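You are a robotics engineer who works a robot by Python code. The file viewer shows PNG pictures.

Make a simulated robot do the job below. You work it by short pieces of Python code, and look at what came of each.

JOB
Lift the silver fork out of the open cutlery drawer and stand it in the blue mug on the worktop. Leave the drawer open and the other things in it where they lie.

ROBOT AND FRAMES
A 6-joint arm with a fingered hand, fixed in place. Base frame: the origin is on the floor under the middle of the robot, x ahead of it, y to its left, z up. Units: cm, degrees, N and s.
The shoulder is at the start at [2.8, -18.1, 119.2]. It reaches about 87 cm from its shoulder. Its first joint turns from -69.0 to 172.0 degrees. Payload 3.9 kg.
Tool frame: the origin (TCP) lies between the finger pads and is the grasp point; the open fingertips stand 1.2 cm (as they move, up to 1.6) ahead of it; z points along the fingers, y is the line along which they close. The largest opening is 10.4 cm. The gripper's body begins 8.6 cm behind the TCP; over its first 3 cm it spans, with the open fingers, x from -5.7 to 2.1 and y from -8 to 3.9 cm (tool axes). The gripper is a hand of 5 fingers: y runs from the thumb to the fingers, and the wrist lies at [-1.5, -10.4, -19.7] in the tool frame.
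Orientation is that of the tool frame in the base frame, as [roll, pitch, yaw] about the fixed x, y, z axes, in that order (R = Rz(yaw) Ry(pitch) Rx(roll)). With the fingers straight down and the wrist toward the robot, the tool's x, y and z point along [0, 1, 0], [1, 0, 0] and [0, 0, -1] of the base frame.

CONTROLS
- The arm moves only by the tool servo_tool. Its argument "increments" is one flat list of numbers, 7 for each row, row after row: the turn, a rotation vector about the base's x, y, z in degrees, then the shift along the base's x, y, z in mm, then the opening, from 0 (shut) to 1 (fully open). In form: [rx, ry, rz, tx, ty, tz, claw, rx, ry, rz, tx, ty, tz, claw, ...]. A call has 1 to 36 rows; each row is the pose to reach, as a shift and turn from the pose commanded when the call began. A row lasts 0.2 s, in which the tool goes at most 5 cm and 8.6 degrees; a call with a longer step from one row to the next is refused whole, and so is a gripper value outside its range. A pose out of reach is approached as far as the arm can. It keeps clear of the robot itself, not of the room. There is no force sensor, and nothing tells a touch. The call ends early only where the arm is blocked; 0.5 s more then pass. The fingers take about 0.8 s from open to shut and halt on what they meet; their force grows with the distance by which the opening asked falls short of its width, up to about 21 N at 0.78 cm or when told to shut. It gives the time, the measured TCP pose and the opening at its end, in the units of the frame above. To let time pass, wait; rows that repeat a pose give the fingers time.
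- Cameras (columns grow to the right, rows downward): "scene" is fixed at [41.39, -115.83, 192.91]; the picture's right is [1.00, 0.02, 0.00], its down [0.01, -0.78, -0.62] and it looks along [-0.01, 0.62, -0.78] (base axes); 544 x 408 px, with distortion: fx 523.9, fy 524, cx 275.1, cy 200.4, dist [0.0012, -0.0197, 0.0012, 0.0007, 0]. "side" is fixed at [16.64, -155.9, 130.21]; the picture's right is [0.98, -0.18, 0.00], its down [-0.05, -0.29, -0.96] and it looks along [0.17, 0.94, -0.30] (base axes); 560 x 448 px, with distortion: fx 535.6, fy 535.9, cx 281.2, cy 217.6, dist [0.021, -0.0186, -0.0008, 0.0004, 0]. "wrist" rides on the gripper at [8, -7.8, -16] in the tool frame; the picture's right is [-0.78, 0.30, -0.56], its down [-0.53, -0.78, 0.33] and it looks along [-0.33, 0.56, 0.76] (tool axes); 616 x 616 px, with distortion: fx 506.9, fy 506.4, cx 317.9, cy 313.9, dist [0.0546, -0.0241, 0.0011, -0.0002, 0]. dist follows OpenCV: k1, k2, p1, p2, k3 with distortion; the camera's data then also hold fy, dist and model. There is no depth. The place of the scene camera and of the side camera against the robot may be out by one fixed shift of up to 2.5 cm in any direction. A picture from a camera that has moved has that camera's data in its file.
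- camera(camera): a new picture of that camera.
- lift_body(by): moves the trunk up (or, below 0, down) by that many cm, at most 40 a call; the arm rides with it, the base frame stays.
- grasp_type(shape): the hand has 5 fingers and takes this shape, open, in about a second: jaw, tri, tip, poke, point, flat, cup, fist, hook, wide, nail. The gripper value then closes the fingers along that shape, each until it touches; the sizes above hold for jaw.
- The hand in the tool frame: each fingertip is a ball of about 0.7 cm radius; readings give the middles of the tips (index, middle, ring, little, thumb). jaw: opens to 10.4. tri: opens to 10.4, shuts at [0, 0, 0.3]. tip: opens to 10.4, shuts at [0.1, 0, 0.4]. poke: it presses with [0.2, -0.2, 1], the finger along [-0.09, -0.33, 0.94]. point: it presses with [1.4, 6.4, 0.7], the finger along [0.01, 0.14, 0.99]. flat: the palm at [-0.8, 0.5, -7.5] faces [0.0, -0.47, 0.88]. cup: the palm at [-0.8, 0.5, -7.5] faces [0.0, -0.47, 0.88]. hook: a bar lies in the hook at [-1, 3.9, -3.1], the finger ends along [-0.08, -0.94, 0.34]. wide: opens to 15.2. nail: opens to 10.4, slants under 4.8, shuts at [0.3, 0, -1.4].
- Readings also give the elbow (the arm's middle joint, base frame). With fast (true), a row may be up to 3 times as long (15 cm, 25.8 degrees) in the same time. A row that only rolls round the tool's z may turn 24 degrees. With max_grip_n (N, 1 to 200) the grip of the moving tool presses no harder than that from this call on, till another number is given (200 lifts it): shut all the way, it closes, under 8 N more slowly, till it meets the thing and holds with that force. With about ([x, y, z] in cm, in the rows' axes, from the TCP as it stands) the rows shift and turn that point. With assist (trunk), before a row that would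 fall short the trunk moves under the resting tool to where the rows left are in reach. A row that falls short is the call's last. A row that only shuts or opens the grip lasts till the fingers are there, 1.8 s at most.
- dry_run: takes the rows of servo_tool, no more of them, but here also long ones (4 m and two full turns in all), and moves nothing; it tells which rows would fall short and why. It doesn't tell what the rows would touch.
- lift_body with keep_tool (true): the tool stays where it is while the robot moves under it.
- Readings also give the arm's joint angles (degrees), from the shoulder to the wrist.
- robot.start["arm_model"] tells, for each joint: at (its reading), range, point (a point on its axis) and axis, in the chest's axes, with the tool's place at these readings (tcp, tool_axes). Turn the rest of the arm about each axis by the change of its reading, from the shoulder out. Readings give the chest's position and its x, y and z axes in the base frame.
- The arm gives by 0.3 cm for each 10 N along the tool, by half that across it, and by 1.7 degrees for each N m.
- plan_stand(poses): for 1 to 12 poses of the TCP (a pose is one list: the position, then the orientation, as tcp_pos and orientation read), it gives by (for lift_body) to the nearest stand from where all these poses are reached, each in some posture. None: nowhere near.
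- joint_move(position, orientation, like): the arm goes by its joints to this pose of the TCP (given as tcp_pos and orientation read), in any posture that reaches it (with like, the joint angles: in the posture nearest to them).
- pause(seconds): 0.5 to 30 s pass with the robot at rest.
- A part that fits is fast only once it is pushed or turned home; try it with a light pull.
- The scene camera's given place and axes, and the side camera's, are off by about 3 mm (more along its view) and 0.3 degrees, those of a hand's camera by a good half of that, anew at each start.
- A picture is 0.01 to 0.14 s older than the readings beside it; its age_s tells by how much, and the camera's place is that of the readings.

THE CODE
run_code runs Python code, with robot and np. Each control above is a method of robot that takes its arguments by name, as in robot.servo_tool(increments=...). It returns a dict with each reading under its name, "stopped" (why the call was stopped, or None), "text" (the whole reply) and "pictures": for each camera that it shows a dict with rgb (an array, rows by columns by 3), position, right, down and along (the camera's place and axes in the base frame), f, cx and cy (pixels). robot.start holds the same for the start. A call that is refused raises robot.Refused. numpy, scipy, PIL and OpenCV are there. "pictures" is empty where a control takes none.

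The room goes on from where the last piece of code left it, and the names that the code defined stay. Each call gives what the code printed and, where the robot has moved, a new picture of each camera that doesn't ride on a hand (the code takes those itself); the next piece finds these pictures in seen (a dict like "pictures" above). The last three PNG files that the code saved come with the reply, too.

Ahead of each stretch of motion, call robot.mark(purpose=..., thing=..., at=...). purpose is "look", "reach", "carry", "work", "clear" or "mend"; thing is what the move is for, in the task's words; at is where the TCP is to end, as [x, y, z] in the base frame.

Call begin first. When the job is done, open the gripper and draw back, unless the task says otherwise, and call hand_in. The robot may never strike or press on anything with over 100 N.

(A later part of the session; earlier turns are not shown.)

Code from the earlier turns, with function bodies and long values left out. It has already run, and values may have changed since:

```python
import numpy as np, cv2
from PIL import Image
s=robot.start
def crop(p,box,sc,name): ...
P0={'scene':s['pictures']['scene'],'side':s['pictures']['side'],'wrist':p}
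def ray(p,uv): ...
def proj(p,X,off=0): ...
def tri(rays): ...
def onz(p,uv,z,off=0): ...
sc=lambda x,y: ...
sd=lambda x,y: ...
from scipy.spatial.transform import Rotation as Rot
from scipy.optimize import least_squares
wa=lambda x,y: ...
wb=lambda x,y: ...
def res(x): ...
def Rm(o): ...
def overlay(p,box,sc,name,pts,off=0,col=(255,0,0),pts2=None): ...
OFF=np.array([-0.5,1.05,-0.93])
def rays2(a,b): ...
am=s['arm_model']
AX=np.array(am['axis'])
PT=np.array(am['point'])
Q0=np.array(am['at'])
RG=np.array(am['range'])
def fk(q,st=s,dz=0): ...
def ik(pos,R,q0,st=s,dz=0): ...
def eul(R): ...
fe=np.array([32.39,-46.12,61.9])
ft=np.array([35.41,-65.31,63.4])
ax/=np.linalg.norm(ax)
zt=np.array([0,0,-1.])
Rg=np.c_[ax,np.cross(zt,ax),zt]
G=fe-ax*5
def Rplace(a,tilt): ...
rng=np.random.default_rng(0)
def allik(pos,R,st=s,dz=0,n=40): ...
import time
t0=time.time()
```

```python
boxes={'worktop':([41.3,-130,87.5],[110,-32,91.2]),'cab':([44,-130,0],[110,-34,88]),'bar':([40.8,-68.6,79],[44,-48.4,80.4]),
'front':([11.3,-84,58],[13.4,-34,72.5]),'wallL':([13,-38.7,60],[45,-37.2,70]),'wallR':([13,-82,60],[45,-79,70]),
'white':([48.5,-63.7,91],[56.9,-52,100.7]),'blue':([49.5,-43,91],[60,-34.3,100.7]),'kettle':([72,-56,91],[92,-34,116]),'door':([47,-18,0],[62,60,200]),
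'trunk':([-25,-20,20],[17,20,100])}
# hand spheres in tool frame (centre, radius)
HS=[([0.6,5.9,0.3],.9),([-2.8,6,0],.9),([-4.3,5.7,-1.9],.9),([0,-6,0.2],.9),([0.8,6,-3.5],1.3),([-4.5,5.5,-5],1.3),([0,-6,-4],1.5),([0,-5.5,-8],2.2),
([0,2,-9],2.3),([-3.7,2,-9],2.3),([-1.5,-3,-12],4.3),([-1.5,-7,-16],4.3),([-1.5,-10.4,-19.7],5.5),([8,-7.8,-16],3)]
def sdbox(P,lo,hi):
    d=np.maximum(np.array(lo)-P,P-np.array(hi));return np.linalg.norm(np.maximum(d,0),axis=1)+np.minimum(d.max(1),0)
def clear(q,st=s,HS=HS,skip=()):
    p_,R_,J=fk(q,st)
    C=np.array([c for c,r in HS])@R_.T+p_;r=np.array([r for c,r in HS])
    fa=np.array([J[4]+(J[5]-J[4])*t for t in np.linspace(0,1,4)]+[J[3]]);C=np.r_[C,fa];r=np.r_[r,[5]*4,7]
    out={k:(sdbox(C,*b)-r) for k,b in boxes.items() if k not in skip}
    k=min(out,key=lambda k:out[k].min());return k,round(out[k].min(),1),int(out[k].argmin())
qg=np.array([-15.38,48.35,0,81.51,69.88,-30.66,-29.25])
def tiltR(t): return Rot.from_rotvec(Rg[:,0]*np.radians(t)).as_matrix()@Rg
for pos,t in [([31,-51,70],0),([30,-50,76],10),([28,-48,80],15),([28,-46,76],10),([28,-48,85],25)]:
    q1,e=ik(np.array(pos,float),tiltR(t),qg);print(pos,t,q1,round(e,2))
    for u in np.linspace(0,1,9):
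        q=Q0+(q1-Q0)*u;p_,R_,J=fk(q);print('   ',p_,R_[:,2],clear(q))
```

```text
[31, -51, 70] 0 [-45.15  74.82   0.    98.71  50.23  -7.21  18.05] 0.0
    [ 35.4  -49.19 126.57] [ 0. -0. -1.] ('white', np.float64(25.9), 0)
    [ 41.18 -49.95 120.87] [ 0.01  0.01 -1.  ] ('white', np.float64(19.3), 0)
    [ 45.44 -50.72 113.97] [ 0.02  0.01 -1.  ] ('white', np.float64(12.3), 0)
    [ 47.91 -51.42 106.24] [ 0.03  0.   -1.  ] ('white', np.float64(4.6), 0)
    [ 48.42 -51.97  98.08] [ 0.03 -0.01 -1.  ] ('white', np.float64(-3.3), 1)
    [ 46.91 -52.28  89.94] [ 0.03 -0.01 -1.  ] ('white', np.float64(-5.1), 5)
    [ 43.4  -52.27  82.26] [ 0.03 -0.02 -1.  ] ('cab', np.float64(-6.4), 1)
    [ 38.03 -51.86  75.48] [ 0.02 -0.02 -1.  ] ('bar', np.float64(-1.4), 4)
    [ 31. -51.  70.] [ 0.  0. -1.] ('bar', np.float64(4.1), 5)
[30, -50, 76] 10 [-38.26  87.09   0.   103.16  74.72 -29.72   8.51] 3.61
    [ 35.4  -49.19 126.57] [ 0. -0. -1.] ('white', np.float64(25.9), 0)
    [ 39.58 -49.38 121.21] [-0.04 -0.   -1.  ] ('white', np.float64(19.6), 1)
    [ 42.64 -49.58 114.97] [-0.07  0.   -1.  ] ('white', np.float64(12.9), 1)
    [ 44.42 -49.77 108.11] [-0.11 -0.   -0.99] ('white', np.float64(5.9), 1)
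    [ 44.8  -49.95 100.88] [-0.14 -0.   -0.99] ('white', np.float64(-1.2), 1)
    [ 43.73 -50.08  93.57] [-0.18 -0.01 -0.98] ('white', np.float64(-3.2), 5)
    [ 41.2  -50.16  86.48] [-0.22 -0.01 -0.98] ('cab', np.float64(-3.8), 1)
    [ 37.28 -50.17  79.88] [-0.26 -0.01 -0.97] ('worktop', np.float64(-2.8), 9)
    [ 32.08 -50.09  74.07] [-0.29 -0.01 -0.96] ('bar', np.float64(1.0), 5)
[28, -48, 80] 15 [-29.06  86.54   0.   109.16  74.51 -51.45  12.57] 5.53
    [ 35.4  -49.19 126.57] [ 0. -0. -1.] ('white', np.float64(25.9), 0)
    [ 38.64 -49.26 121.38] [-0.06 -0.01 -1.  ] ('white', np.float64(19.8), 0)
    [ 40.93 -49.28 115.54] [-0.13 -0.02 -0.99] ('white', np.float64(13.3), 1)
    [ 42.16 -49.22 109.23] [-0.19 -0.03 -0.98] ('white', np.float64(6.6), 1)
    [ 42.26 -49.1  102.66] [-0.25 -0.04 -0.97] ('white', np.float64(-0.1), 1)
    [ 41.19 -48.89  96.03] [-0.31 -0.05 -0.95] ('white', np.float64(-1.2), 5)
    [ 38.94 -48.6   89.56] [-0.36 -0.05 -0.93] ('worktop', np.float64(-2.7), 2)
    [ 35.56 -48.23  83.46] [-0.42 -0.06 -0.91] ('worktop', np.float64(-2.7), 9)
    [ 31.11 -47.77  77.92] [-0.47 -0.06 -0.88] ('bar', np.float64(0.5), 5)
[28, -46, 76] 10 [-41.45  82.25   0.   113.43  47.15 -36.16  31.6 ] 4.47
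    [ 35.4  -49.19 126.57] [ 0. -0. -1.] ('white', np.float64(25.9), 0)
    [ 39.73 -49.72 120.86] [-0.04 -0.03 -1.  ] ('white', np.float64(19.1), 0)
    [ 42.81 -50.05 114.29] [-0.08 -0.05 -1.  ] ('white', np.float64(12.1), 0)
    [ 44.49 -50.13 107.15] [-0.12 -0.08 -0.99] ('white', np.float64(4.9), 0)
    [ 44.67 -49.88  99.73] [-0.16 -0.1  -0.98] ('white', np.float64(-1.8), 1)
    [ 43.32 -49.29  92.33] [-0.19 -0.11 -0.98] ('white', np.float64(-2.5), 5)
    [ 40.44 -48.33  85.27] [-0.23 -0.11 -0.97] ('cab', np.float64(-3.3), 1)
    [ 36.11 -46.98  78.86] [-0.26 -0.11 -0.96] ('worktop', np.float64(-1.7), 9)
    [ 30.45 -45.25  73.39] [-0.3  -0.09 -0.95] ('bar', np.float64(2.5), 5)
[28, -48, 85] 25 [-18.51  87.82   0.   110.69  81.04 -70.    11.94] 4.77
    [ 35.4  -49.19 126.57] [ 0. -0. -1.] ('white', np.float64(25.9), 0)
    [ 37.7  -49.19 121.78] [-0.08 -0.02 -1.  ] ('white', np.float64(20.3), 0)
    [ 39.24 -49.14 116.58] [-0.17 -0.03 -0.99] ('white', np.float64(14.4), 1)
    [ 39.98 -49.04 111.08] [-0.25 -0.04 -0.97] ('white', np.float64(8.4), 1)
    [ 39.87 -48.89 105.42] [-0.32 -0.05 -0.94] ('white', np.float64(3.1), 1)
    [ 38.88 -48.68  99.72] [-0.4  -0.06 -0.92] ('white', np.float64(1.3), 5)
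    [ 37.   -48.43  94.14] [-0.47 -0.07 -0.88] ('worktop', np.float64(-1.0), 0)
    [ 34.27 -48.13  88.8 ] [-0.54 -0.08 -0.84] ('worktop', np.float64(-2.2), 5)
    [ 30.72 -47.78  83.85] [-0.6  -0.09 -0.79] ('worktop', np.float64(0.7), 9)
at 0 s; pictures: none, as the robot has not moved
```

```python
AXn=AX/np.maximum(np.linalg.norm(AX,axis=1,keepdims=True),1e-9)
def rod(a,th):
    K=np.array([[0,-a[2],a[1]],[a[2],0,-a[0]],[-a[1],a[0],0]]);return np.eye(3)+np.sin(th)*K+(1-np.cos(th))*K@K
TA=Rot.from_matrix(np.array(am['tool_axes']).T).as_matrix();TP=np.array(am['tcp'])
def fk(q,st=s,dz=0,axes=False):
    R=np.eye(3);t=np.zeros(3);pts=[];axs=[]
    for i in range(7):
        pts.append(R@PT[i]+t);axs.append(R@AXn[i])
        if i==2: continue
        Ri=rod(AXn[i],np.radians(q[i]-Q0[i]));t=R@(PT[i]-Ri@PT[i])+t;R=R@Ri
    C=np.array(st['chest axes']).T;c=np.array(st['chest position'])+[0,0,dz]
    o=(C@(R@TP+t)+c, C@R@TA, np.array(pts)@C.T+c)
    return o+(np.array(axs)@C.T,) if axes else o
IDX=[0,1,3,4,5,6]
def jac(q,st=s):
    p_,R_,J,A=fk(q,st,axes=True)
    return np.r_[np.cross(A[IDX],p_-J[IDX]).T/25,A[IDX].T]
def det(q): return np.linalg.det(jac(q))
print(det(Q0),det(qg),det([14.79,73.29,0,108.31,83.17,-31.55,71.97]))
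for q2 in [30,50,70,90]:
    for q4 in [80,100,120,140]:
        q=np.array([0,q2,0,q4,80,-40,0.]);J=fk(q)[2];w_=J[5]-J[1]
        print(q2,q4,'wy',J[5][1].round(1),'rad',np.hypot(w_[0],w_[2]).round(1),'det',det(q).round(2))
print(Rot.from_matrix(fk(qg)[1]).as_euler('xyz',degrees=True))
print('trunk pts', rays2((186,122),(187,172)), onz(P0['scene'],(200,125),100,OFF), onz(P0['scene'],(110,165),100,OFF),onz(P0['scene'],(185,165),100,OFF))
```

```text
0.2735403563598918 -0.8321947303805489 -0.25517681407047255
30 80 wy -42.8 rad 51.1 det -1.34
30 100 wy -37.5 rad 46.5 det -1.16
30 120 wy -32.0 rad 40.2 det -0.79
30 140 wy -27.0 rad 32.2 det -0.41
50 80 wy -55.1 rad 43.0 det -0.98
50 100 wy -47.0 rad 41.3 det -0.84
50 120 wy -38.6 rad 37.3 det -0.57
50 140 wy -30.9 rad 30.8 det -0.29
70 80 wy -63.0 rad 34.7 det -0.5
70 100 wy -53.1 rad 36.3 det -0.42
70 120 wy -42.8 rad 34.7 det -0.28
70 140 wy -33.3 rad 29.7 det -0.14
90 80 wy -65.5 rad 31.3 det 0.05
90 100 wy -55.0 rad 34.4 det 0.05
90 120 wy -44.0 rad 33.8 det 0.04
90 140 wy -33.9 rad 29.4 det 0.03
[179.99  -0.    98.95]
trunk pts (array([ 16.51, -15.57,  99.35]), [0.32, 0.32]) [ 20.06 -17.17 100.  ] [  0.13 -31.26 100.  ] [ 17.97 -30.96 100.  ]
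at 0 s; pictures: none, as the robot has not moved
```

```python
HS=[([0.6,5.9,0.3],.9),([-2.8,6,0],.9),([-4.3,5.7,-1.9],.9),([0,-6,0.2],.9),([0.9,6,-4.5],1.3),([-4.5,5.7,-5],1.3),([0,-5.7,-4],1.3),([0,-4.5,-8],2.2),
([0,2,-9],2.3),([-3.7,2,-9],2.3),([-1.5,-3,-12],4.0),([-1.5,-7,-16],4.0),([-1.5,-10.4,-19.7],5.5),([8,-7.8,-16],3)]
HC=np.array([c for c,r in HS]);HR=np.array([r for c,r in HS])
boxes['trunk']=([-25,-21,20],[19,21,100])
BL=np.array([b[0] for b in boxes.values()],float);BH=np.array([b[1] for b in boxes.values()],float);BK=list(boxes)
def dists(q,st=s,HC=HC,HR=HR):
    p_,R_,J=fk(q,st)
    C=np.r_[HC@R_.T+p_,[J[4]+(J[5]-J[4])*t for t in (0,.33,.66,1)],[J[3]]];r=np.r_[HR,[5]*4,7]
    d=np.maximum(BL[:,None]-C[None],C[None]-BH[:,None])
    return np.linalg.norm(np.maximum(d,0),axis=2)+np.minimum(d.max(2),0)-r,p_,R_
def clr(q,**k):
    D=dists(q,**k)[0];i,j=np.unravel_index(D.argmin(),D.shape);return BK[i],round(float(D[i,j]),1),int(j)
qpre,e=ik(np.array([G[0]-1,G[1],67.5]),Rg,qg);print(qpre,e,det(qpre),clr(qpre))
def full(x): q=np.zeros(7);q[IDX]=x;return q
def cost(x):
    q1=full(x[:6]);q2=full(x[6:12]);out=[]
    path=[Q0+(q1-Q0)*u for u in np.linspace(0,1,11)]+[q1+(q2-q1)*u for u in np.linspace(0,1,6)[1:]]+[q2+(qpre-q2)*u for u in np.linspace(0,1,5)[1:]]
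    prev=None
    for i,q in enumerate(path):
        D,p_,R_=dists(q);out.append(8*np.maximum(0,4.5-D.min(1)))
        if i>=10: out.append([150*max(0,det(q)+0.25)])
        if prev is not None:
            out.append([np.sqrt(np.linalg.norm(p_-prev[0])+0.3*np.degrees(Rot.from_matrix(R_@prev[1].T).magnitude())+0.15*np.linalg.norm(q-prev[2]))])
        prev=(p_,R_,q)
    return np.concatenate(out)
best=[]
for x0 in [[-10,65,110,90,-80,0,-15,55,95,80,-50,-10],[0,60,100,100,-80,-40,-15,55,90,80,-50,-30],[-10,60,120,80,-80,40,-15,55,95,80,-50,0]]:
    r=least_squares(cost,np.array(x0,float),bounds=(np.tile(RG[IDX,0]+8,2),np.tile(RG[IDX,1]-8,2)),max_nfev=40,diff_step=1e-3);print(r.cost,r.x);best.append((r.cost,r.x))
x=min(best,key=lambda b:b[0])[1];q1=full(x[:6]);q2=full(x[6:])
for q in [Q0+(q1-Q0)*u for u in np.linspace(0,1,11)]+[q1+(q2-q1)*u for u in np.linspace(0,1,6)[1:]]+[q2+(qpre-q2)*u for u in np.linspace(0,1,5)[1:]]:
    p_,R_,J=fk(q);print(p_,R_[:,2],R_[:,0],round(det(q),2),clr(q))
```

```text
[-30.38  63.     0.    94.89  66.54 -21.23  -8.96] 6.6050703198680435e-12 -0.37724201916478267 ('cab', 4.2, 5)
72.96329266390508 [-13.48  86.43 110.19 110.02 -92.54  22.65 -19.23  67.69  95.56  81.68 -64.68   4.16]
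71.88301351995999 [ -9.29  89.23  92.73 120.9  -95.5  -36.81 -21.53  72.29  91.06  98.12 -58.88 -38.52]
70.14324776837388 [ -5.09  86.86 110.73 112.14 -93.85  18.31 -30.45  83.02  98.59 101.25 -54.4   -4.81]
[ 35.4  -49.19 126.57] [ 0. -0. -1.] [ 0.  1. -0.] 0.27 ('white', 25.9, 0)
[ 36.25 -48.25 122.83] [-0.1   0.02 -0.99] [-0.03  1.    0.03] 0.22 ('white', 21.5, 1)
[ 36.66 -47.29 119.04] [-0.2   0.05 -0.98] [-0.05  1.    0.06] 0.16 ('white', 17.2, 1)
[ 36.64 -46.31 115.24] [-0.3   0.08 -0.95] [-0.06  0.99  0.1 ] 0.11 ('white', 13.4, 1)
[ 36.18 -45.32 111.5 ] [-0.39  0.11 -0.91] [-0.07  0.99  0.14] 0.06 ('white', 10.6, 1)
[ 35.31 -44.31 107.86] [-0.48  0.13 -0.87] [-0.07  0.98  0.19] 0.0 ('white', 8.8, 2)
[ 34.05 -43.3  104.35] [-0.57  0.16 -0.81] [-0.06  0.97  0.23] -0.05 ('white', 7.5, 5)
[ 32.41 -42.27 101.04] [-0.65  0.18 -0.74] [-0.05  0.96  0.27] -0.1 ('worktop', 5.9, 1)
[ 30.42 -41.23  97.95] [-0.72  0.2  -0.67] [-0.02  0.95  0.31] -0.15 ('worktop', 4.5, 5)
[ 28.12 -40.19  95.11] [-0.78  0.22 -0.58] [0.   0.94 0.35] -0.2 ('worktop', 4.5, 5)
[ 25.54 -39.15  92.57] [-0.83  0.24 -0.49] [0.04 0.92 0.39] -0.25 ('worktop', 5.5, 9)
[ 26.18 -39.78  88.89] [-0.79  0.28 -0.55] [0.04 0.91 0.41] -0.26 ('worktop', 4.6, 8)
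[ 26.48 -40.84  85.2 ] [-0.74  0.31 -0.6 ] [0.03 0.91 0.42] -0.27 ('worktop', 4.4, 10)
[ 26.39 -42.31  81.55] [-0.69  0.31 -0.66] [0.02 0.91 0.41] -0.28 ('worktop', 4.9, 10)
[ 25.86 -44.2   78.04] [-0.63  0.3  -0.72] [-0.    0.92  0.38] -0.27 ('wallL', 4.8, 0)
[ 24.89 -46.46  74.74] [-0.58  0.26 -0.77] [-0.03  0.94  0.34] -0.27 ('wallL', 5.1, 0)
[ 26.91 -48.06  72.  ] [-0.45  0.21 -0.87] [-0.07  0.96  0.26] -0.32 ('bar', 5.6, 9)
[ 28.84 -49.44  69.89] [-0.3   0.14 -0.94] [-0.1   0.98  0.18] -0.36 ('bar', 4.9, 9)
[ 30.61 -50.47  68.41] [-0.15  0.07 -0.99] [-0.13  0.99  0.09] -0.38 ('bar', 4.5, 9)
[ 32.17 -51.06  67.5 ] [-0.  0. -1.] [-0.16  0.99 -0.  ] -0.38 ('cab', 4.2, 5)
at 0 s; pictures: none, as the robot has not moved
```

```python
p1,R1,_=fk(q1);print(p1,eul(R1),q1)
robot.mark(purpose='reach',thing='silver fork',at=[33.2,-51.1,62.0])
r=robot.grasp_type(shape='nail');print(r['text'])
r=robot.joint_move(position=[float(v) for v in p1],orientation=[float(v) for v in eul(R1)],like=[float(v) for v in q1]);print(r['text'])
st=r
w1=robot.camera(camera='wrist')['pictures']['wrist'];Image.fromarray(w1['rgb']).save('c.png')
```

```text
[ 25.54 -39.15  92.57] [-122.45  -22.8    87.51] [ -5.09  86.86   0.   110.73 112.14 -93.85  18.31]
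t: 0.9
tcp_pos: [35.42, -49.61, 126.21]
orientation: [-179.9, -0.2, 90.0]
grip_width: 10.3
shape: nail
fingertips: [[0.1, 5.85, 0.32], [-0.93, -0.37, -4.2], [-2.49, -0.8, -4.99], [-3.8, -0.87, -5.57], [0.01, -5.89, 0.25]]
joint angles: [45.8, 101.8, 0.0, 107.0, 102.6, -91.3, 16.6]
elbow: [0.27, -50.57, 126.43]
trunk travel left (down, up): [-29.8, 15.9]
chest position: [-1.17, -0.55, 119.35]
chest axes: [[0.9977, 0.0003, -0.0679], [0.0, 1.0, 0.0042], [0.0679, -0.0042, 0.9977]]
t: 4.1
tcp_pos: [25.56, -39.1, 92.46]
orientation: [-122.5, -22.9, 87.2]
grip_width: 10.41
shape: nail
fingertips: [[0.11, 5.76, 0.22], [-0.83, -0.41, -4.63], [-2.47, -0.66, -5.52], [-3.64, -0.8, -6.28], [0.04, -6.04, 0.14]]
joint angles: [-6.1, 88.6, 0.0, 111.5, 113.3, -92.0, 18.5]
elbow: [5.81, -51.4, 117.84]
trunk travel left (down, up): [-29.8, 15.9]
chest position: [-1.13, -0.52, 119.39]
chest axes: [[0.9977, 0.0003, -0.068], [0.0, 1.0, 0.004], [0.068, -0.004, 0.9977]]
at 4 s; pictures: scene, side, c.png
```

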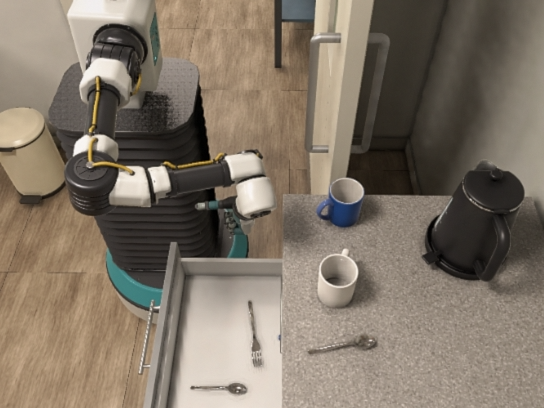

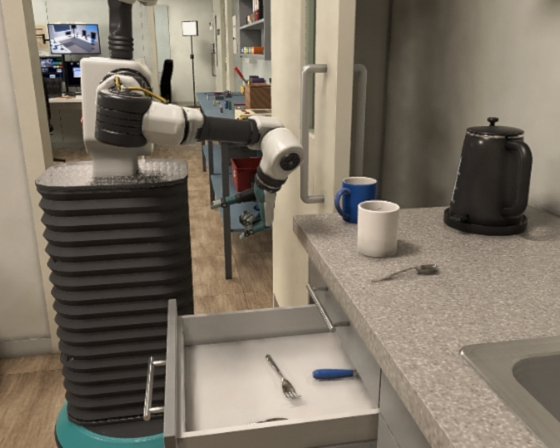

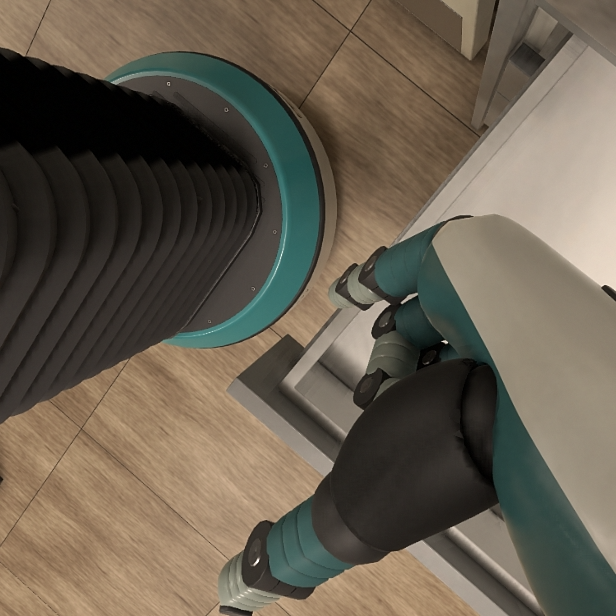

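```python
from scipy.spatial.transform import Slerp
def pose(r): return np.array(r['tcp_pos'],float),Rm(r['orientation'])
def rows_from(poses,claws,base):
    p0,R0=base;rows=[]
    for (p_,R_),c in zip(poses,claws):
        rows+=list(np.degrees(Rot.from_matrix(R_@R0.T).as_rotvec()))+list((p_-p0)*10)+[c]
    return [float(v) for v in rows]
def resample(poses,step=3.2,ang=6.5,ease=True):
    P_=np.array([a for a,b in poses]);Rs=Rot.from_matrix([b for a,b in poses])
    d=np.maximum(np.linalg.norm(np.diff(P_,axis=0),axis=1)/step,np.degrees((Rs[1:]*Rs[:-1].inv()).magnitude())/ang)+1e-9
    S=np.r_[0,np.cumsum(d)];L=S[-1]
    n=int(np.ceil(L))+(2 if ease else 0);n=max(n,2)
    v=np.ones(n)
    if ease and n>=4: v[0]=v[-1]=0.35;v[1]=v[-2]=0.75
    u=np.minimum(np.cumsum(v)/v.sum()*L,L);sl=Slerp(S,Rs)
    return [(np.array([np.interp(t,S,P_[:,k]) for k in range(3)]),sl(t).as_matrix()) for t in u]
def check(poses,q,**k):
    for p_,R_ in poses:
        q,e=ik(p_,R_,q);print(p_,R_[:,2],q.round(0),round(e,2),round(det(q),2),clr(q,**k))
    return q
cur=pose(st)
qa,_=ik(*cur,q1)
Ppre=np.array([G[0]-0.8,G[1],67.0]);qpre,_=ik(Ppre,Rg,qpre)
c1=np.array([-14,78,0,102,104,-78,2]);c2=np.array([-30,75,0,97,96,-48,-12])
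bez=lambda u,a,b,c,d:(1-u)**3*a+3*u*(1-u)**2*b+3*u*u*(1-u)*c+u**3*d
path=[fk(bez(u,qa,c1,c2,qpre))[:2] for u in np.linspace(0,1,40)]
ps=resample(path)
check(ps,qa)
cl=np.interp(np.arange(len(ps)),[0,len(ps)-4],[0.95,0.30])
rows=rows_from(ps,cl,cur)
print(robot.dry_run(increments=rows)['text'])
```

```text
[ 25.81 -39.24  91.46] [-0.82  0.26 -0.51] [ -6.  86.   0. 110. 112. -92.  17.] 0.0 -0.27 ('worktop', 5.0, 9)
[ 26.29 -39.55  89.31] [-0.79  0.28 -0.54] [ -8.  85.   0. 108. 110. -88.  13.] 0.0 -0.31 ('worktop', 4.5, 9)
[ 26.81 -40.07  86.42] [-0.75  0.3  -0.59] [-11.  83.   0. 106. 108. -83.   9.] 0.0 -0.36 ('worktop', 4.1, 8)
[ 27.22 -40.73  83.56] [-0.7   0.32 -0.64] [-14.  81.   0. 104. 105. -78.   6.] 0.0 -0.4 ('worktop', 3.9, 10)
[ 27.56 -41.57  80.73] [-0.65  0.32 -0.69] [-16.  79.   0. 103. 103. -72.   2.] 0.0 -0.44 ('worktop', 4.2, 10)
[ 27.85 -42.62  77.96] [-0.59  0.32 -0.74] [-19.  77.   0. 101. 100. -66.  -1.] 0.0 -0.46 ('bar', 3.8, 9)
[ 28.15 -43.9   75.29] [-0.52  0.3  -0.8 ] [-22.  75.   0. 100.  96. -59.  -4.] 0.0 -0.48 ('wallL', 3.1, 0)
[ 28.5  -45.37  72.81] [-0.44  0.26 -0.86] [-24.  73.   0.  98.  92. -53.  -6.] 0.0 -0.48 ('wallL', 3.8, 0)
[ 28.94 -46.83  70.79] [-0.36  0.22 -0.91] [-26.  71.   0.  97.  88. -46.  -8.] 0.0 -0.48 ('bar', 4.3, 9)
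[ 29.51 -48.18  69.24] [-0.27  0.17 -0.95] [-27.  69.   0.  96.  83. -40. -10.] 0.0 -0.48 ('bar', 4.6, 9)
[ 30.23 -49.37  68.11] [-0.19  0.11 -0.98] [-28.  67.   0.  95.  78. -34. -11.] 0.0 -0.46 ('bar', 4.8, 9)
[ 31.14 -50.33  67.38] [-0.1   0.06 -0.99] [-28.  64.   0.  95.  73. -29. -11.] 0.0 -0.45 ('bar', 4.7, 9)
[ 31.95 -50.87  67.07] [-0.03  0.02 -1.  ] [-28.  62.   0.  94.  69. -25. -11.] 0.0 -0.44 ('cab', 4.3, 5)
[ 32.37 -51.06  67.  ] [-0.  0. -1.] [-28.  61.   0.  94.  67. -23. -11.] 0.0 -0.43 ('cab', 4.0, 5)
every row is in reach
fingertips at the last pose, as now bent (base frame): [[38.1, -50.1, 66.9], [32.1, -52.0, 71.8], [32.1, -53.7, 72.6], [32.1, -54.8, 73.3], [26.4, -52.0, 66.9]]
at 4 s; pictures: scene, side
```

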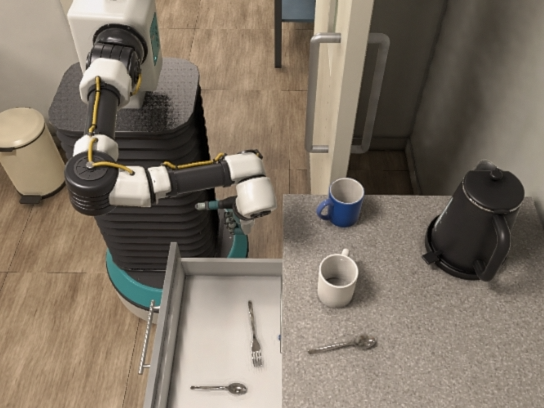

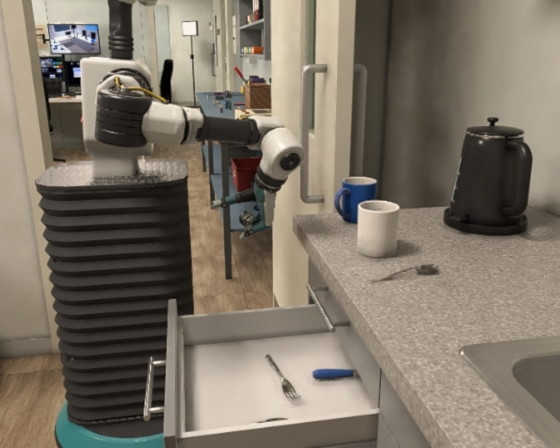

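```python
r=robot.servo_tool(increments=rows);print(r['text']);st=r
w2=robot.camera(camera='wrist')['pictures']['wrist'];Image.fromarray(w2['rgb']).resize((1232,1232),Image.BICUBIC).save('c.png')
print({a:b for a,b in w2.items() if a!='rgb'})
```

```text
t: 7.4
tcp_pos: [32.41, -51.21, 67.06]
orientation: [-179.9, 0.4, 98.8]
grip_width: 3.19
shape: nail
fingertips: [[0.21, 2.34, -1.44], [-0.83, -0.41, -4.63], [-2.47, -0.66, -5.52], [-3.64, -0.8, -6.28], [0.23, -2.38, -1.48]]
joint angles: [-29.3, 61.8, 0.0, 94.9, 63.9, -22.6, -7.9]
elbow: [-2.96, -47.71, 104.31]
joints allow a turn about the tool's z of: [0.0, 0.0]
trunk travel left (down, up): [-29.8, 15.9]
chest position: [-1.2, -0.54, 119.39]
chest axes: [[0.9977, 0.0003, -0.0674], [0.0, 1.0, 0.0041], [0.0674, -0.0041, 0.9977]]
{'position': array([ 23.62, -44.32,  83.17]), 'right': array([ 0.41, -0.72,  0.56]), 'down': array([-0.69, -0.65, -0.33]), 'along': array([ 0.6 , -0.25, -0.76]), 'f': 506.9, 'cx': 317.9, 'cy': 313.9, 'fy': 506.4, 'dist': array([ 0.05, -0.02,  0.  , -0.  ,  0.  ]), 'model': 'radial', 'age_s': 0.022}
at 7 s; pictures: scene, side, c.png
```

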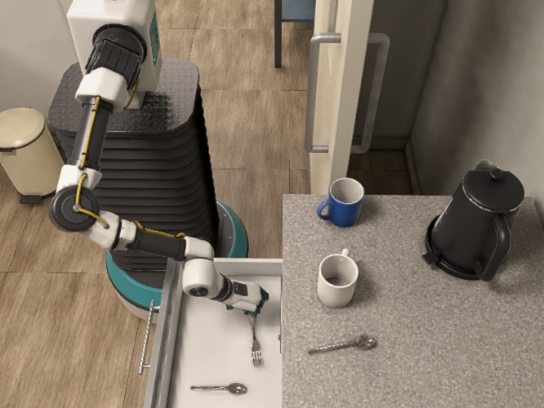

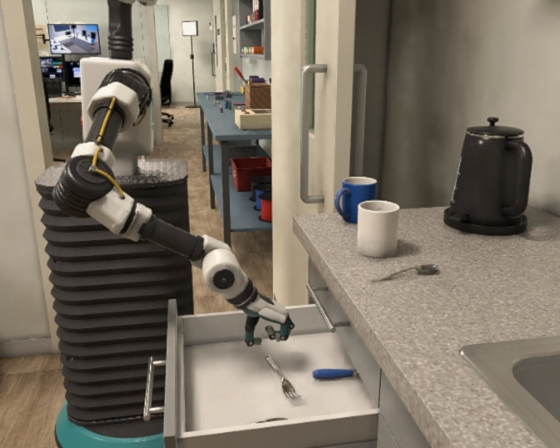

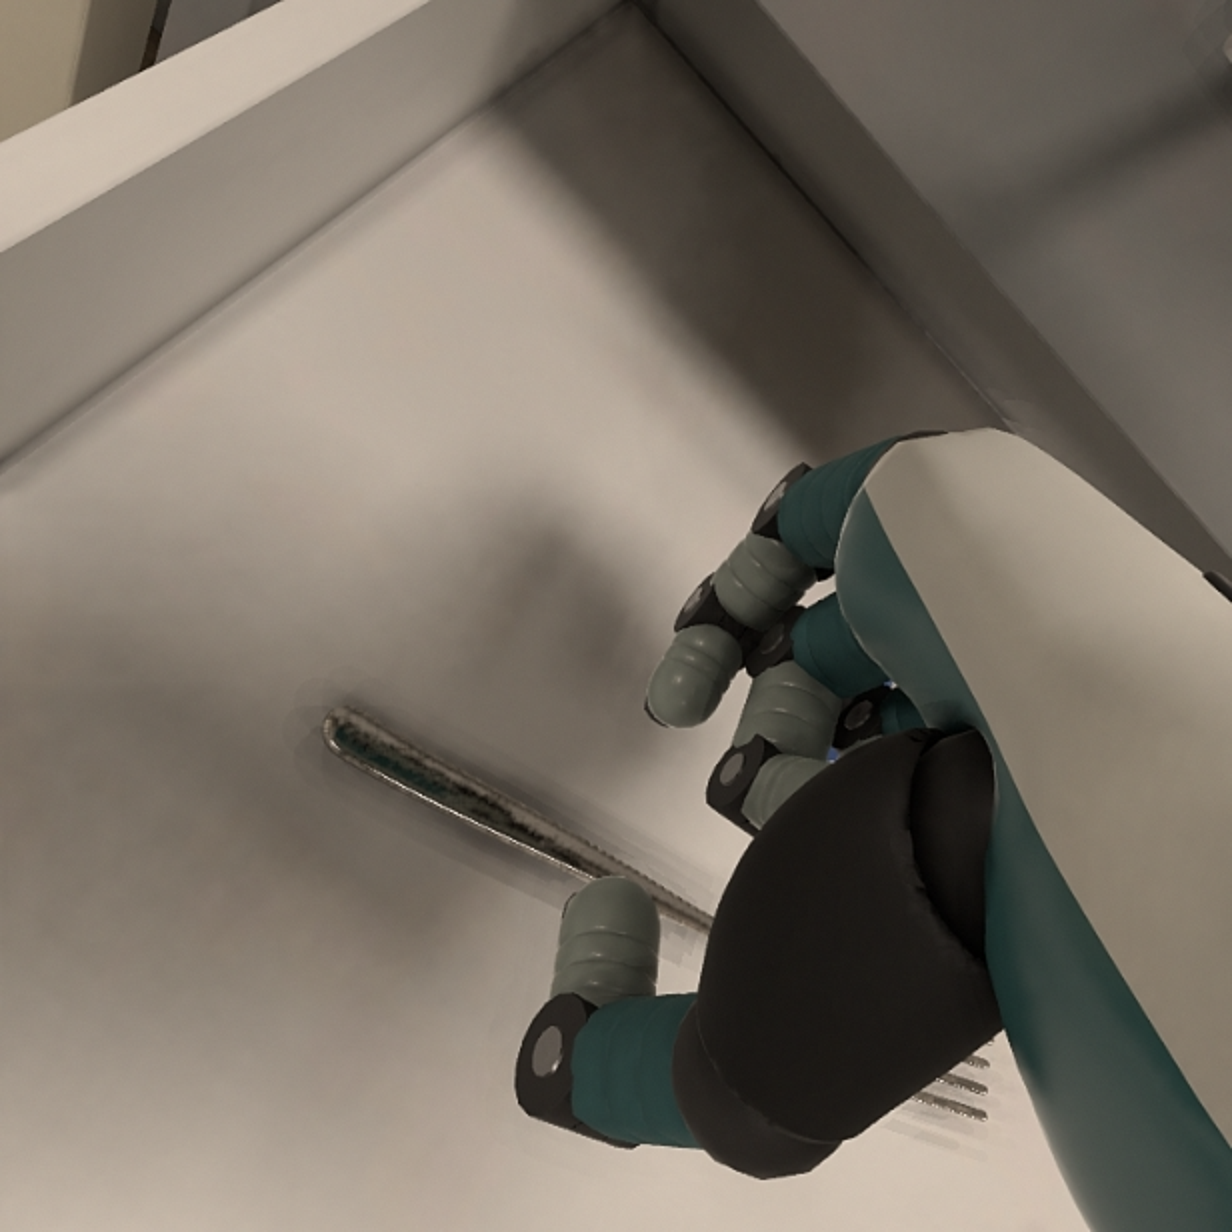

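```python
crop(w2,(150,330,390,490),5,'a.png')
crop(P0['wrist'],(0,495,170,570),7,'b.png')
crop(seen['side'],(230,300,320,410),10,'c.png')
h=lambda x,y:(x/2-.5,y/2-.5)
def rr(c,u):
    o,d=ray(P0[c],u);return (o+(OFF if c!='wrist' else 0),d)
print('end',tri([ray(w2,h(326,722)),rr('wrist',wa(6,468))]),tri([ray(w2,h(326,722)),rr('wrist',wa(6,468)),rr('side',sd(509,778)),rr('scene',sc(479,561))]))
print('tine',tri([ray(w2,h(987,1116)),rr('wrist',wa(606,623))]),tri([ray(w2,h(987,1089)),rr('wrist',wa(612,602))]))
# floor edge along the side wall: intersect planes from w2 and side
def plane(r1,r2):
    n=np.cross(r1[1],r2[1]);n/=np.linalg.norm(n);return n,n@r1[0]
def hit(r,pl): return r[0]+r[1]*(pl[1]-pl[0]@r[0])/(pl[0]@r[1])
pl=plane(ray(w2,h(0,472)),ray(w2,h(628,3)))
for u in [sd(185,742),sd(480,714),sd(760,688)]: print('floor edge',hit(rr('side',u),pl))
for u in [sc(230,462),sc(590,464)]: print('floor edge sc',hit(rr('scene',u),pl))
pl=plane(ray(w2,h(0,142)),ray(w2,h(280,0)))
for u in [sd(165,622),sd(690,576)]: print('top edge',hit(rr('side',u),pl))
```

```text
end (array([ 32.25, -46.12,  62.91]), [0.1, 0.1]) (array([ 32.54, -46.19,  62.04]), [0.12, 0.27, 0.19, 0.02])
tine (array([ 34.48, -65.31,  64.18]), [0.02, 0.02]) (array([ 35.13, -65.21,  64.09]), [0.02, 0.02])
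floor edge [ 14.24 -38.31  61.76]
floor edge [ 32.15 -38.42  61.84]
floor edge [ 49.94 -38.53  61.9 ]
floor edge sc [ 14.22 -38.13  61.12]
floor edge sc [ 40.06 -38.65  62.51]
top edge [ 13.46 -37.02  69.18]
top edge [ 45.63 -37.11  69.35]
at 7 s; pictures: a.png, b.png, c.png
```

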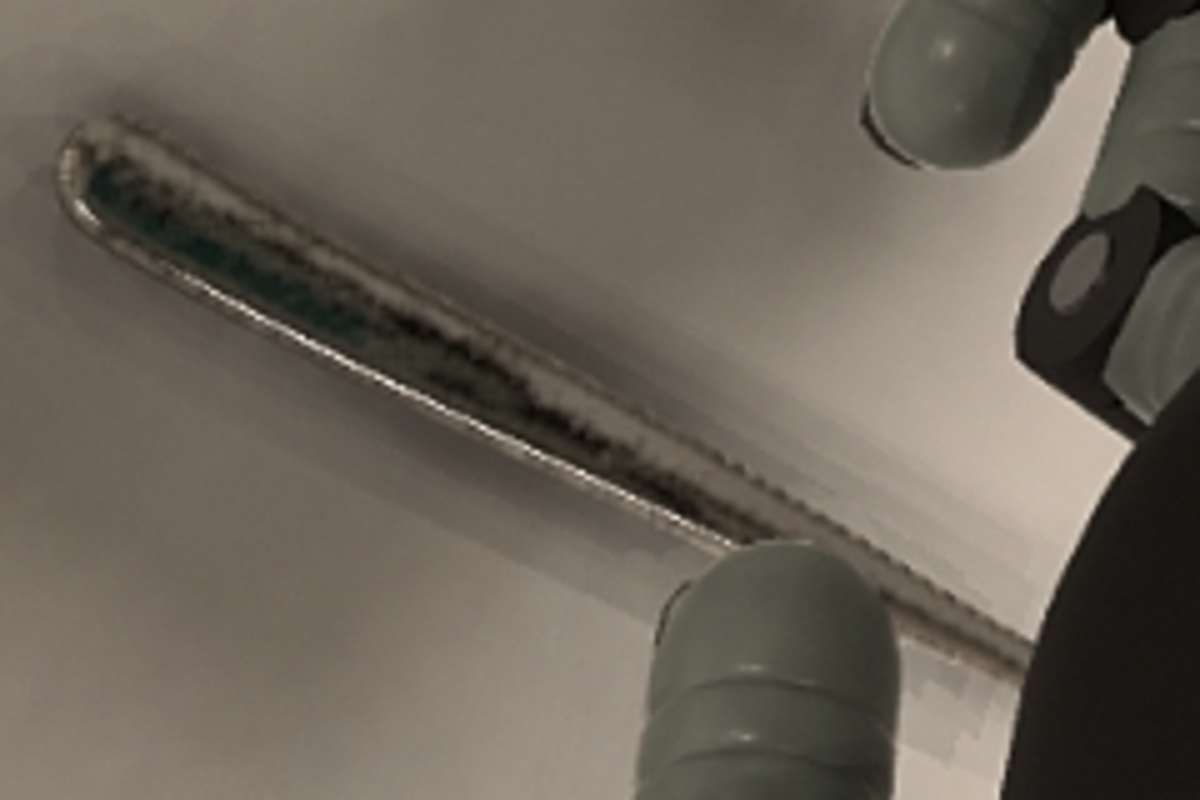

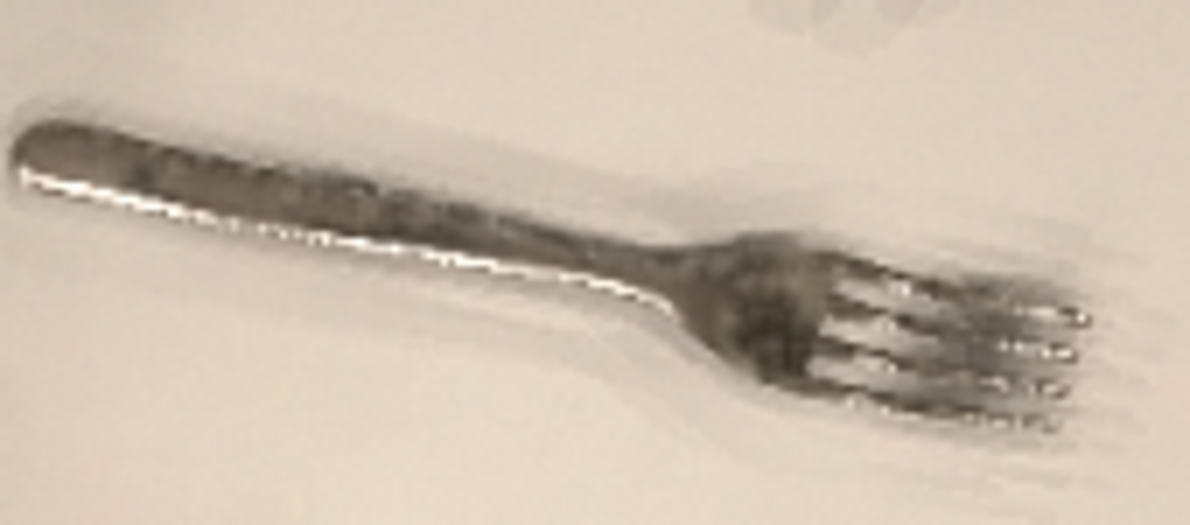

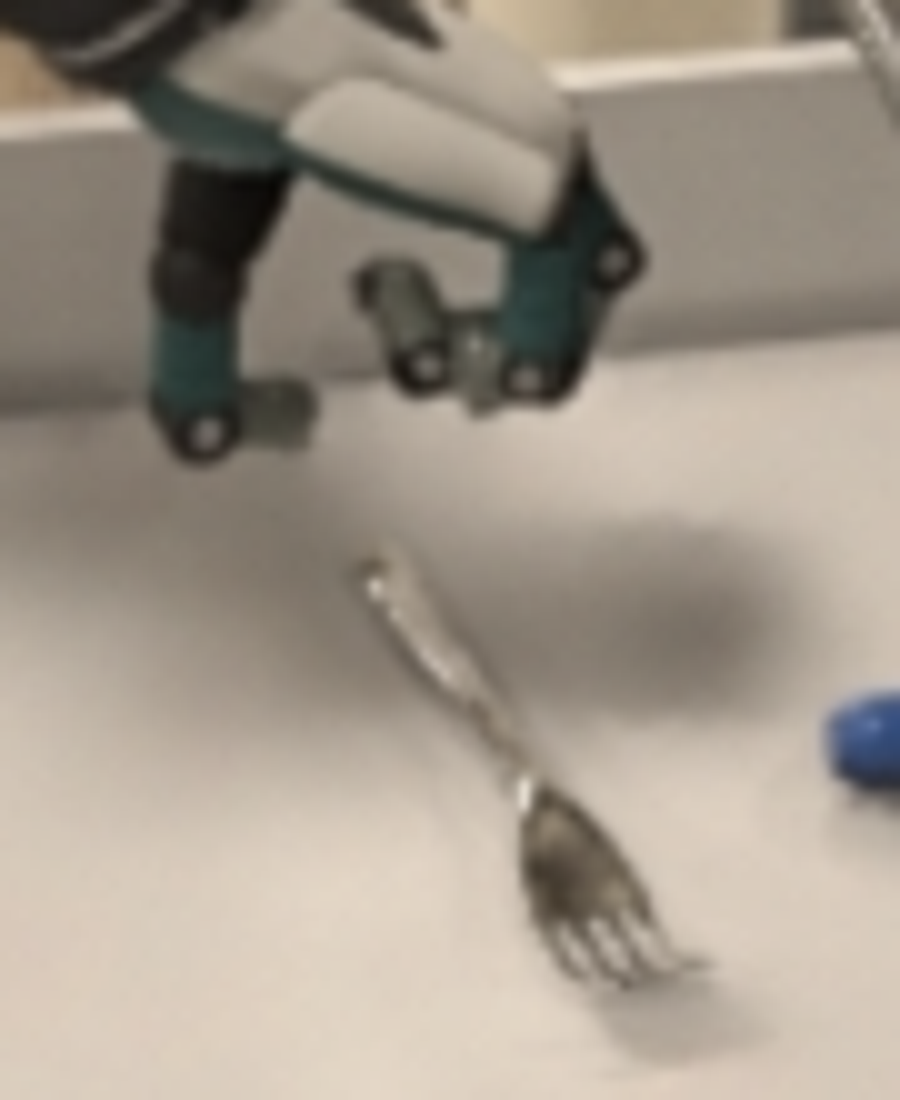

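```python
def tipsw(r):
    p_,R_=pose(r);return p_+np.array(r['fingertips'])@R_.T
T=tipsw(st);print(T)
overlay(seen['side'],(230,300,320,410),10,'c.png',T,OFF)
overlay(w2,(230,250,450,560),4,'b.png',T)
a5=lambda x,y:(150+x/5-.5,330+y/5-.5)
b7=lambda x,y:(0+x/7-.5,495+y/7-.5)
e0=np.array([32.54,-46.19,62.04]);t0_=np.array([35.45,-65.3,63.8])
axf=t0_-e0;axf[2]=0;axf/=np.linalg.norm(axf);nf=np.cross(axf,[0,0,1]);plf=(nf,nf@e0)
for u in [(72,150),(130,185),(300,284),(500,385),(700,487),(920,605),(1028,658)]:
    X=hit(ray(w2,a5(*u)),plf);print(u,X,round((X-e0)@axf,1))
for u in [(12,148),(150,168),(300,203),(450,233),(600,264),(660,278),(780,305),(900,335),(1075,368)]:
    print(u,onz(P0['wrist'],b7(*u),62.6),((onz(P0['wrist'],b7(*u),62.6)-e0)@np.c_[axf,nf]))
print('width',onz(w2,a5(320,235),62.3)@nf-onz(w2,a5(280,333),62.3)@nf, onz(w2,a5(520,350),62.6)@nf-onz(w2,a5(480,427),62.6)@nf,onz(w2,a5(720,455),62.9)@nf-onz(w2,a5(685,528),62.9)@nf)
```

```text
[[ 34.69 -50.63  68.49]
 [ 32.13 -52.06  71.7 ]
 [ 32.14 -53.71  72.6 ]
 [ 32.18 -54.88  73.37]
 [ 30.02 -51.34  68.54]]
(72, 150) [ 32.56 -46.29  62.34] 0.1
(130, 185) [ 32.64 -46.86  62.31] 0.7
(300, 284) [ 32.9  -48.58  62.3 ] 2.4
(500, 385) [ 33.2  -50.55  62.6 ] 4.4
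(700, 487) [ 33.52 -52.61  62.91] 6.5
(920, 605) [ 33.89 -55.05  63.16] 9.0
(1028, 658) [ 34.07 -56.21  63.4 ] 10.1
(12, 148) [ 32.37 -46.    62.6 ] [-0.22  0.14]
(150, 168) [ 32.86 -48.18  62.6 ] [ 2.02 -0.02]
(300, 203) [ 33.22 -50.77  62.6 ] [4.63 0.01]
(450, 233) [ 33.68 -53.4   62.6 ] [ 7.3  -0.04]
(600, 264) [ 34.13 -56.14  62.6 ] [10.07 -0.07]
(660, 278) [ 34.29 -57.28  62.6 ] [11.22 -0.06]
(780, 305) [ 34.64 -59.6   62.6 ] [13.57 -0.06]
(900, 335) [ 34.96 -62.01  62.6 ] [16.   -0.01]
(1075, 368) [ 35.62 -65.56  62.6 ] [19.62 -0.12]
width -0.9711861213651574 -0.8208564460005725 -0.7829992444704033
at 7 s; pictures: c.png, b.png
```

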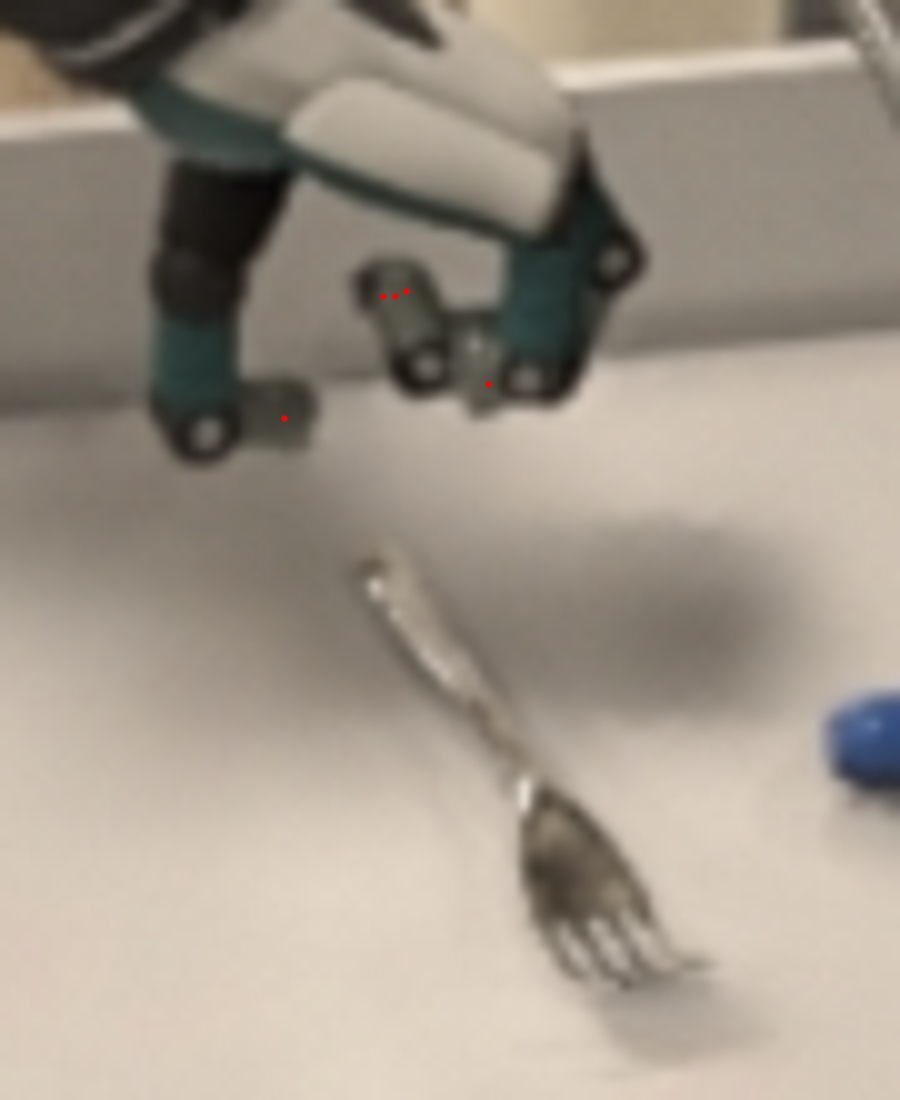

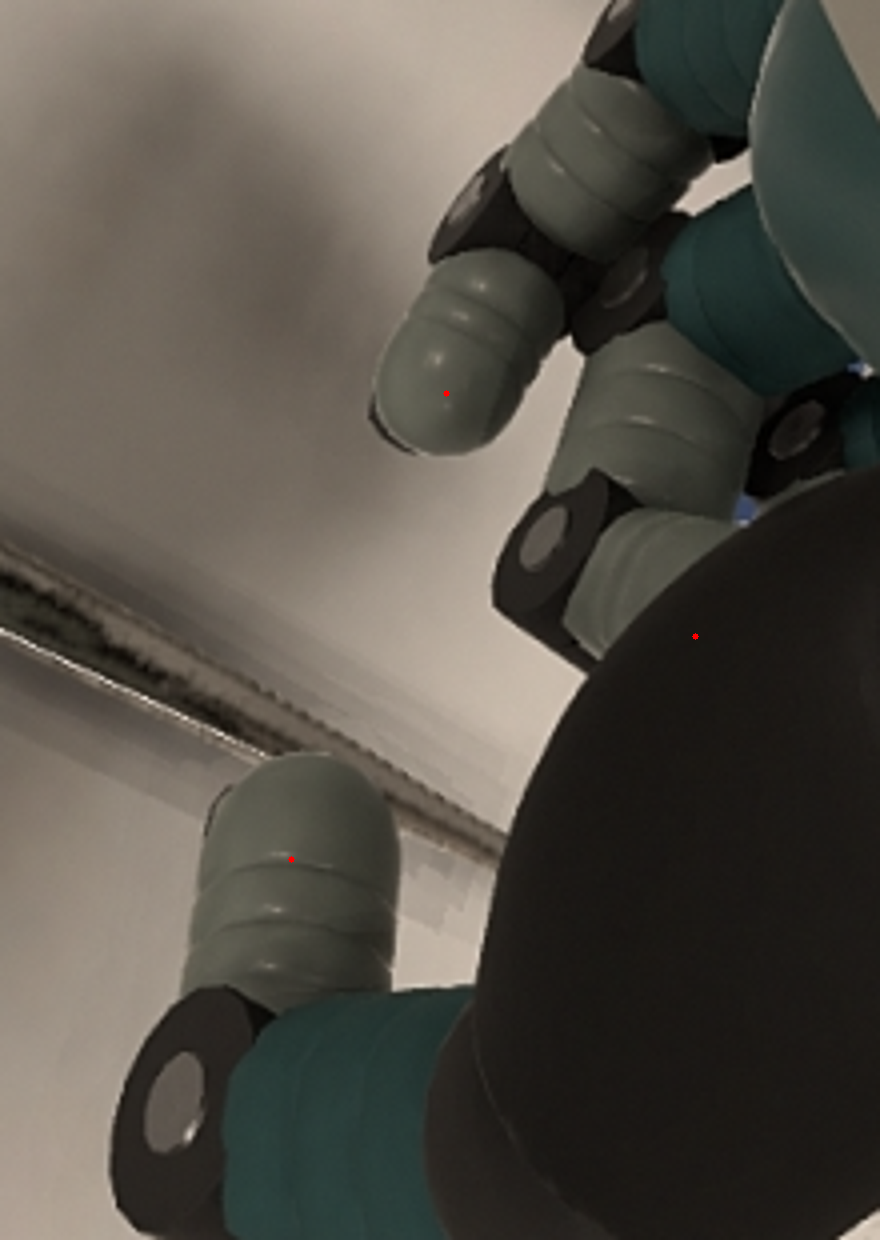

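```python
cmd=ps[-1]
xg=-axf;Rg=np.c_[xg,np.cross(zt,xg),zt];print(eul(Rg))
PIN=np.array([0.25,0,-1.45])
gp=e0+5.5*axf+np.array([0.06,0,0]);gp[2]=62.65
Pg=gp-Rg@PIN;print(Pg)
tgt=Pg+[0,0,0.5]
robot.mark(purpose='reach',thing='silver fork',at=[float(v) for v in Pg])
seq=[]
for u,v in [(0.15,0.3),(0.42,0.7),(0.7,0.95),(0.9,1),(1,1)]:
    p_=cmd[0]+(tgt-cmd[0])*[v,v,u];seq.append((p_,Rg))
rows=rows_from(seq,[0.28,0.25,0.22,0.22,0.22],cmd)
r=robot.servo_tool(increments=rows);print(r['text']);st=r;cmd=seq[-1]
w3=robot.camera(camera='wrist')['pictures']['wrist']
T=tipsw(st);print(T)
overlay(w3,(170,290,430,540),4,'b.png',T[[0,4]])
sdp=robot.camera(camera='side')['pictures']['side']
overlay(sdp,(235,330,320,410),12,'c.png',T[[0,4]],OFF)
```

```text
[180.     0.    98.66]
[ 33.47 -51.87  61.2 ]
t: 8.8
tcp_pos: [33.48, -51.88, 61.91]
orientation: [-180.0, 0.4, 99.0]
grip_width: 2.24
shape: nail
fingertips: [[0.31, 1.66, -1.48], [-0.83, -0.41, -4.63], [-2.47, -0.66, -5.52], [-3.63, -0.8, -6.03], [0.32, -1.93, -1.5]]
joint angles: [-15.1, 49.4, 0.0, 81.4, 70.1, -30.9, -28.9]
elbow: [-1.3, -43.14, 98.06]
joints allow a turn about the tool's z of: [180.0, -60.0]
trunk travel left (down, up): [-29.8, 15.9]
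chest position: [-1.33, -0.36, 119.39]
chest axes: [[0.9978, 0.0002, -0.0668], [0.0001, 1.0, 0.0033], [0.0668, -0.0033, 0.9978]]
[[ 35.07 -51.3   63.39]
 [ 33.2  -52.73  66.55]
 [ 33.21 -54.38  67.45]
 [ 33.25 -55.55  67.97]
 [ 31.52 -51.86  63.41]]
at 9 s; pictures: scene, side, b.png, c.png
```

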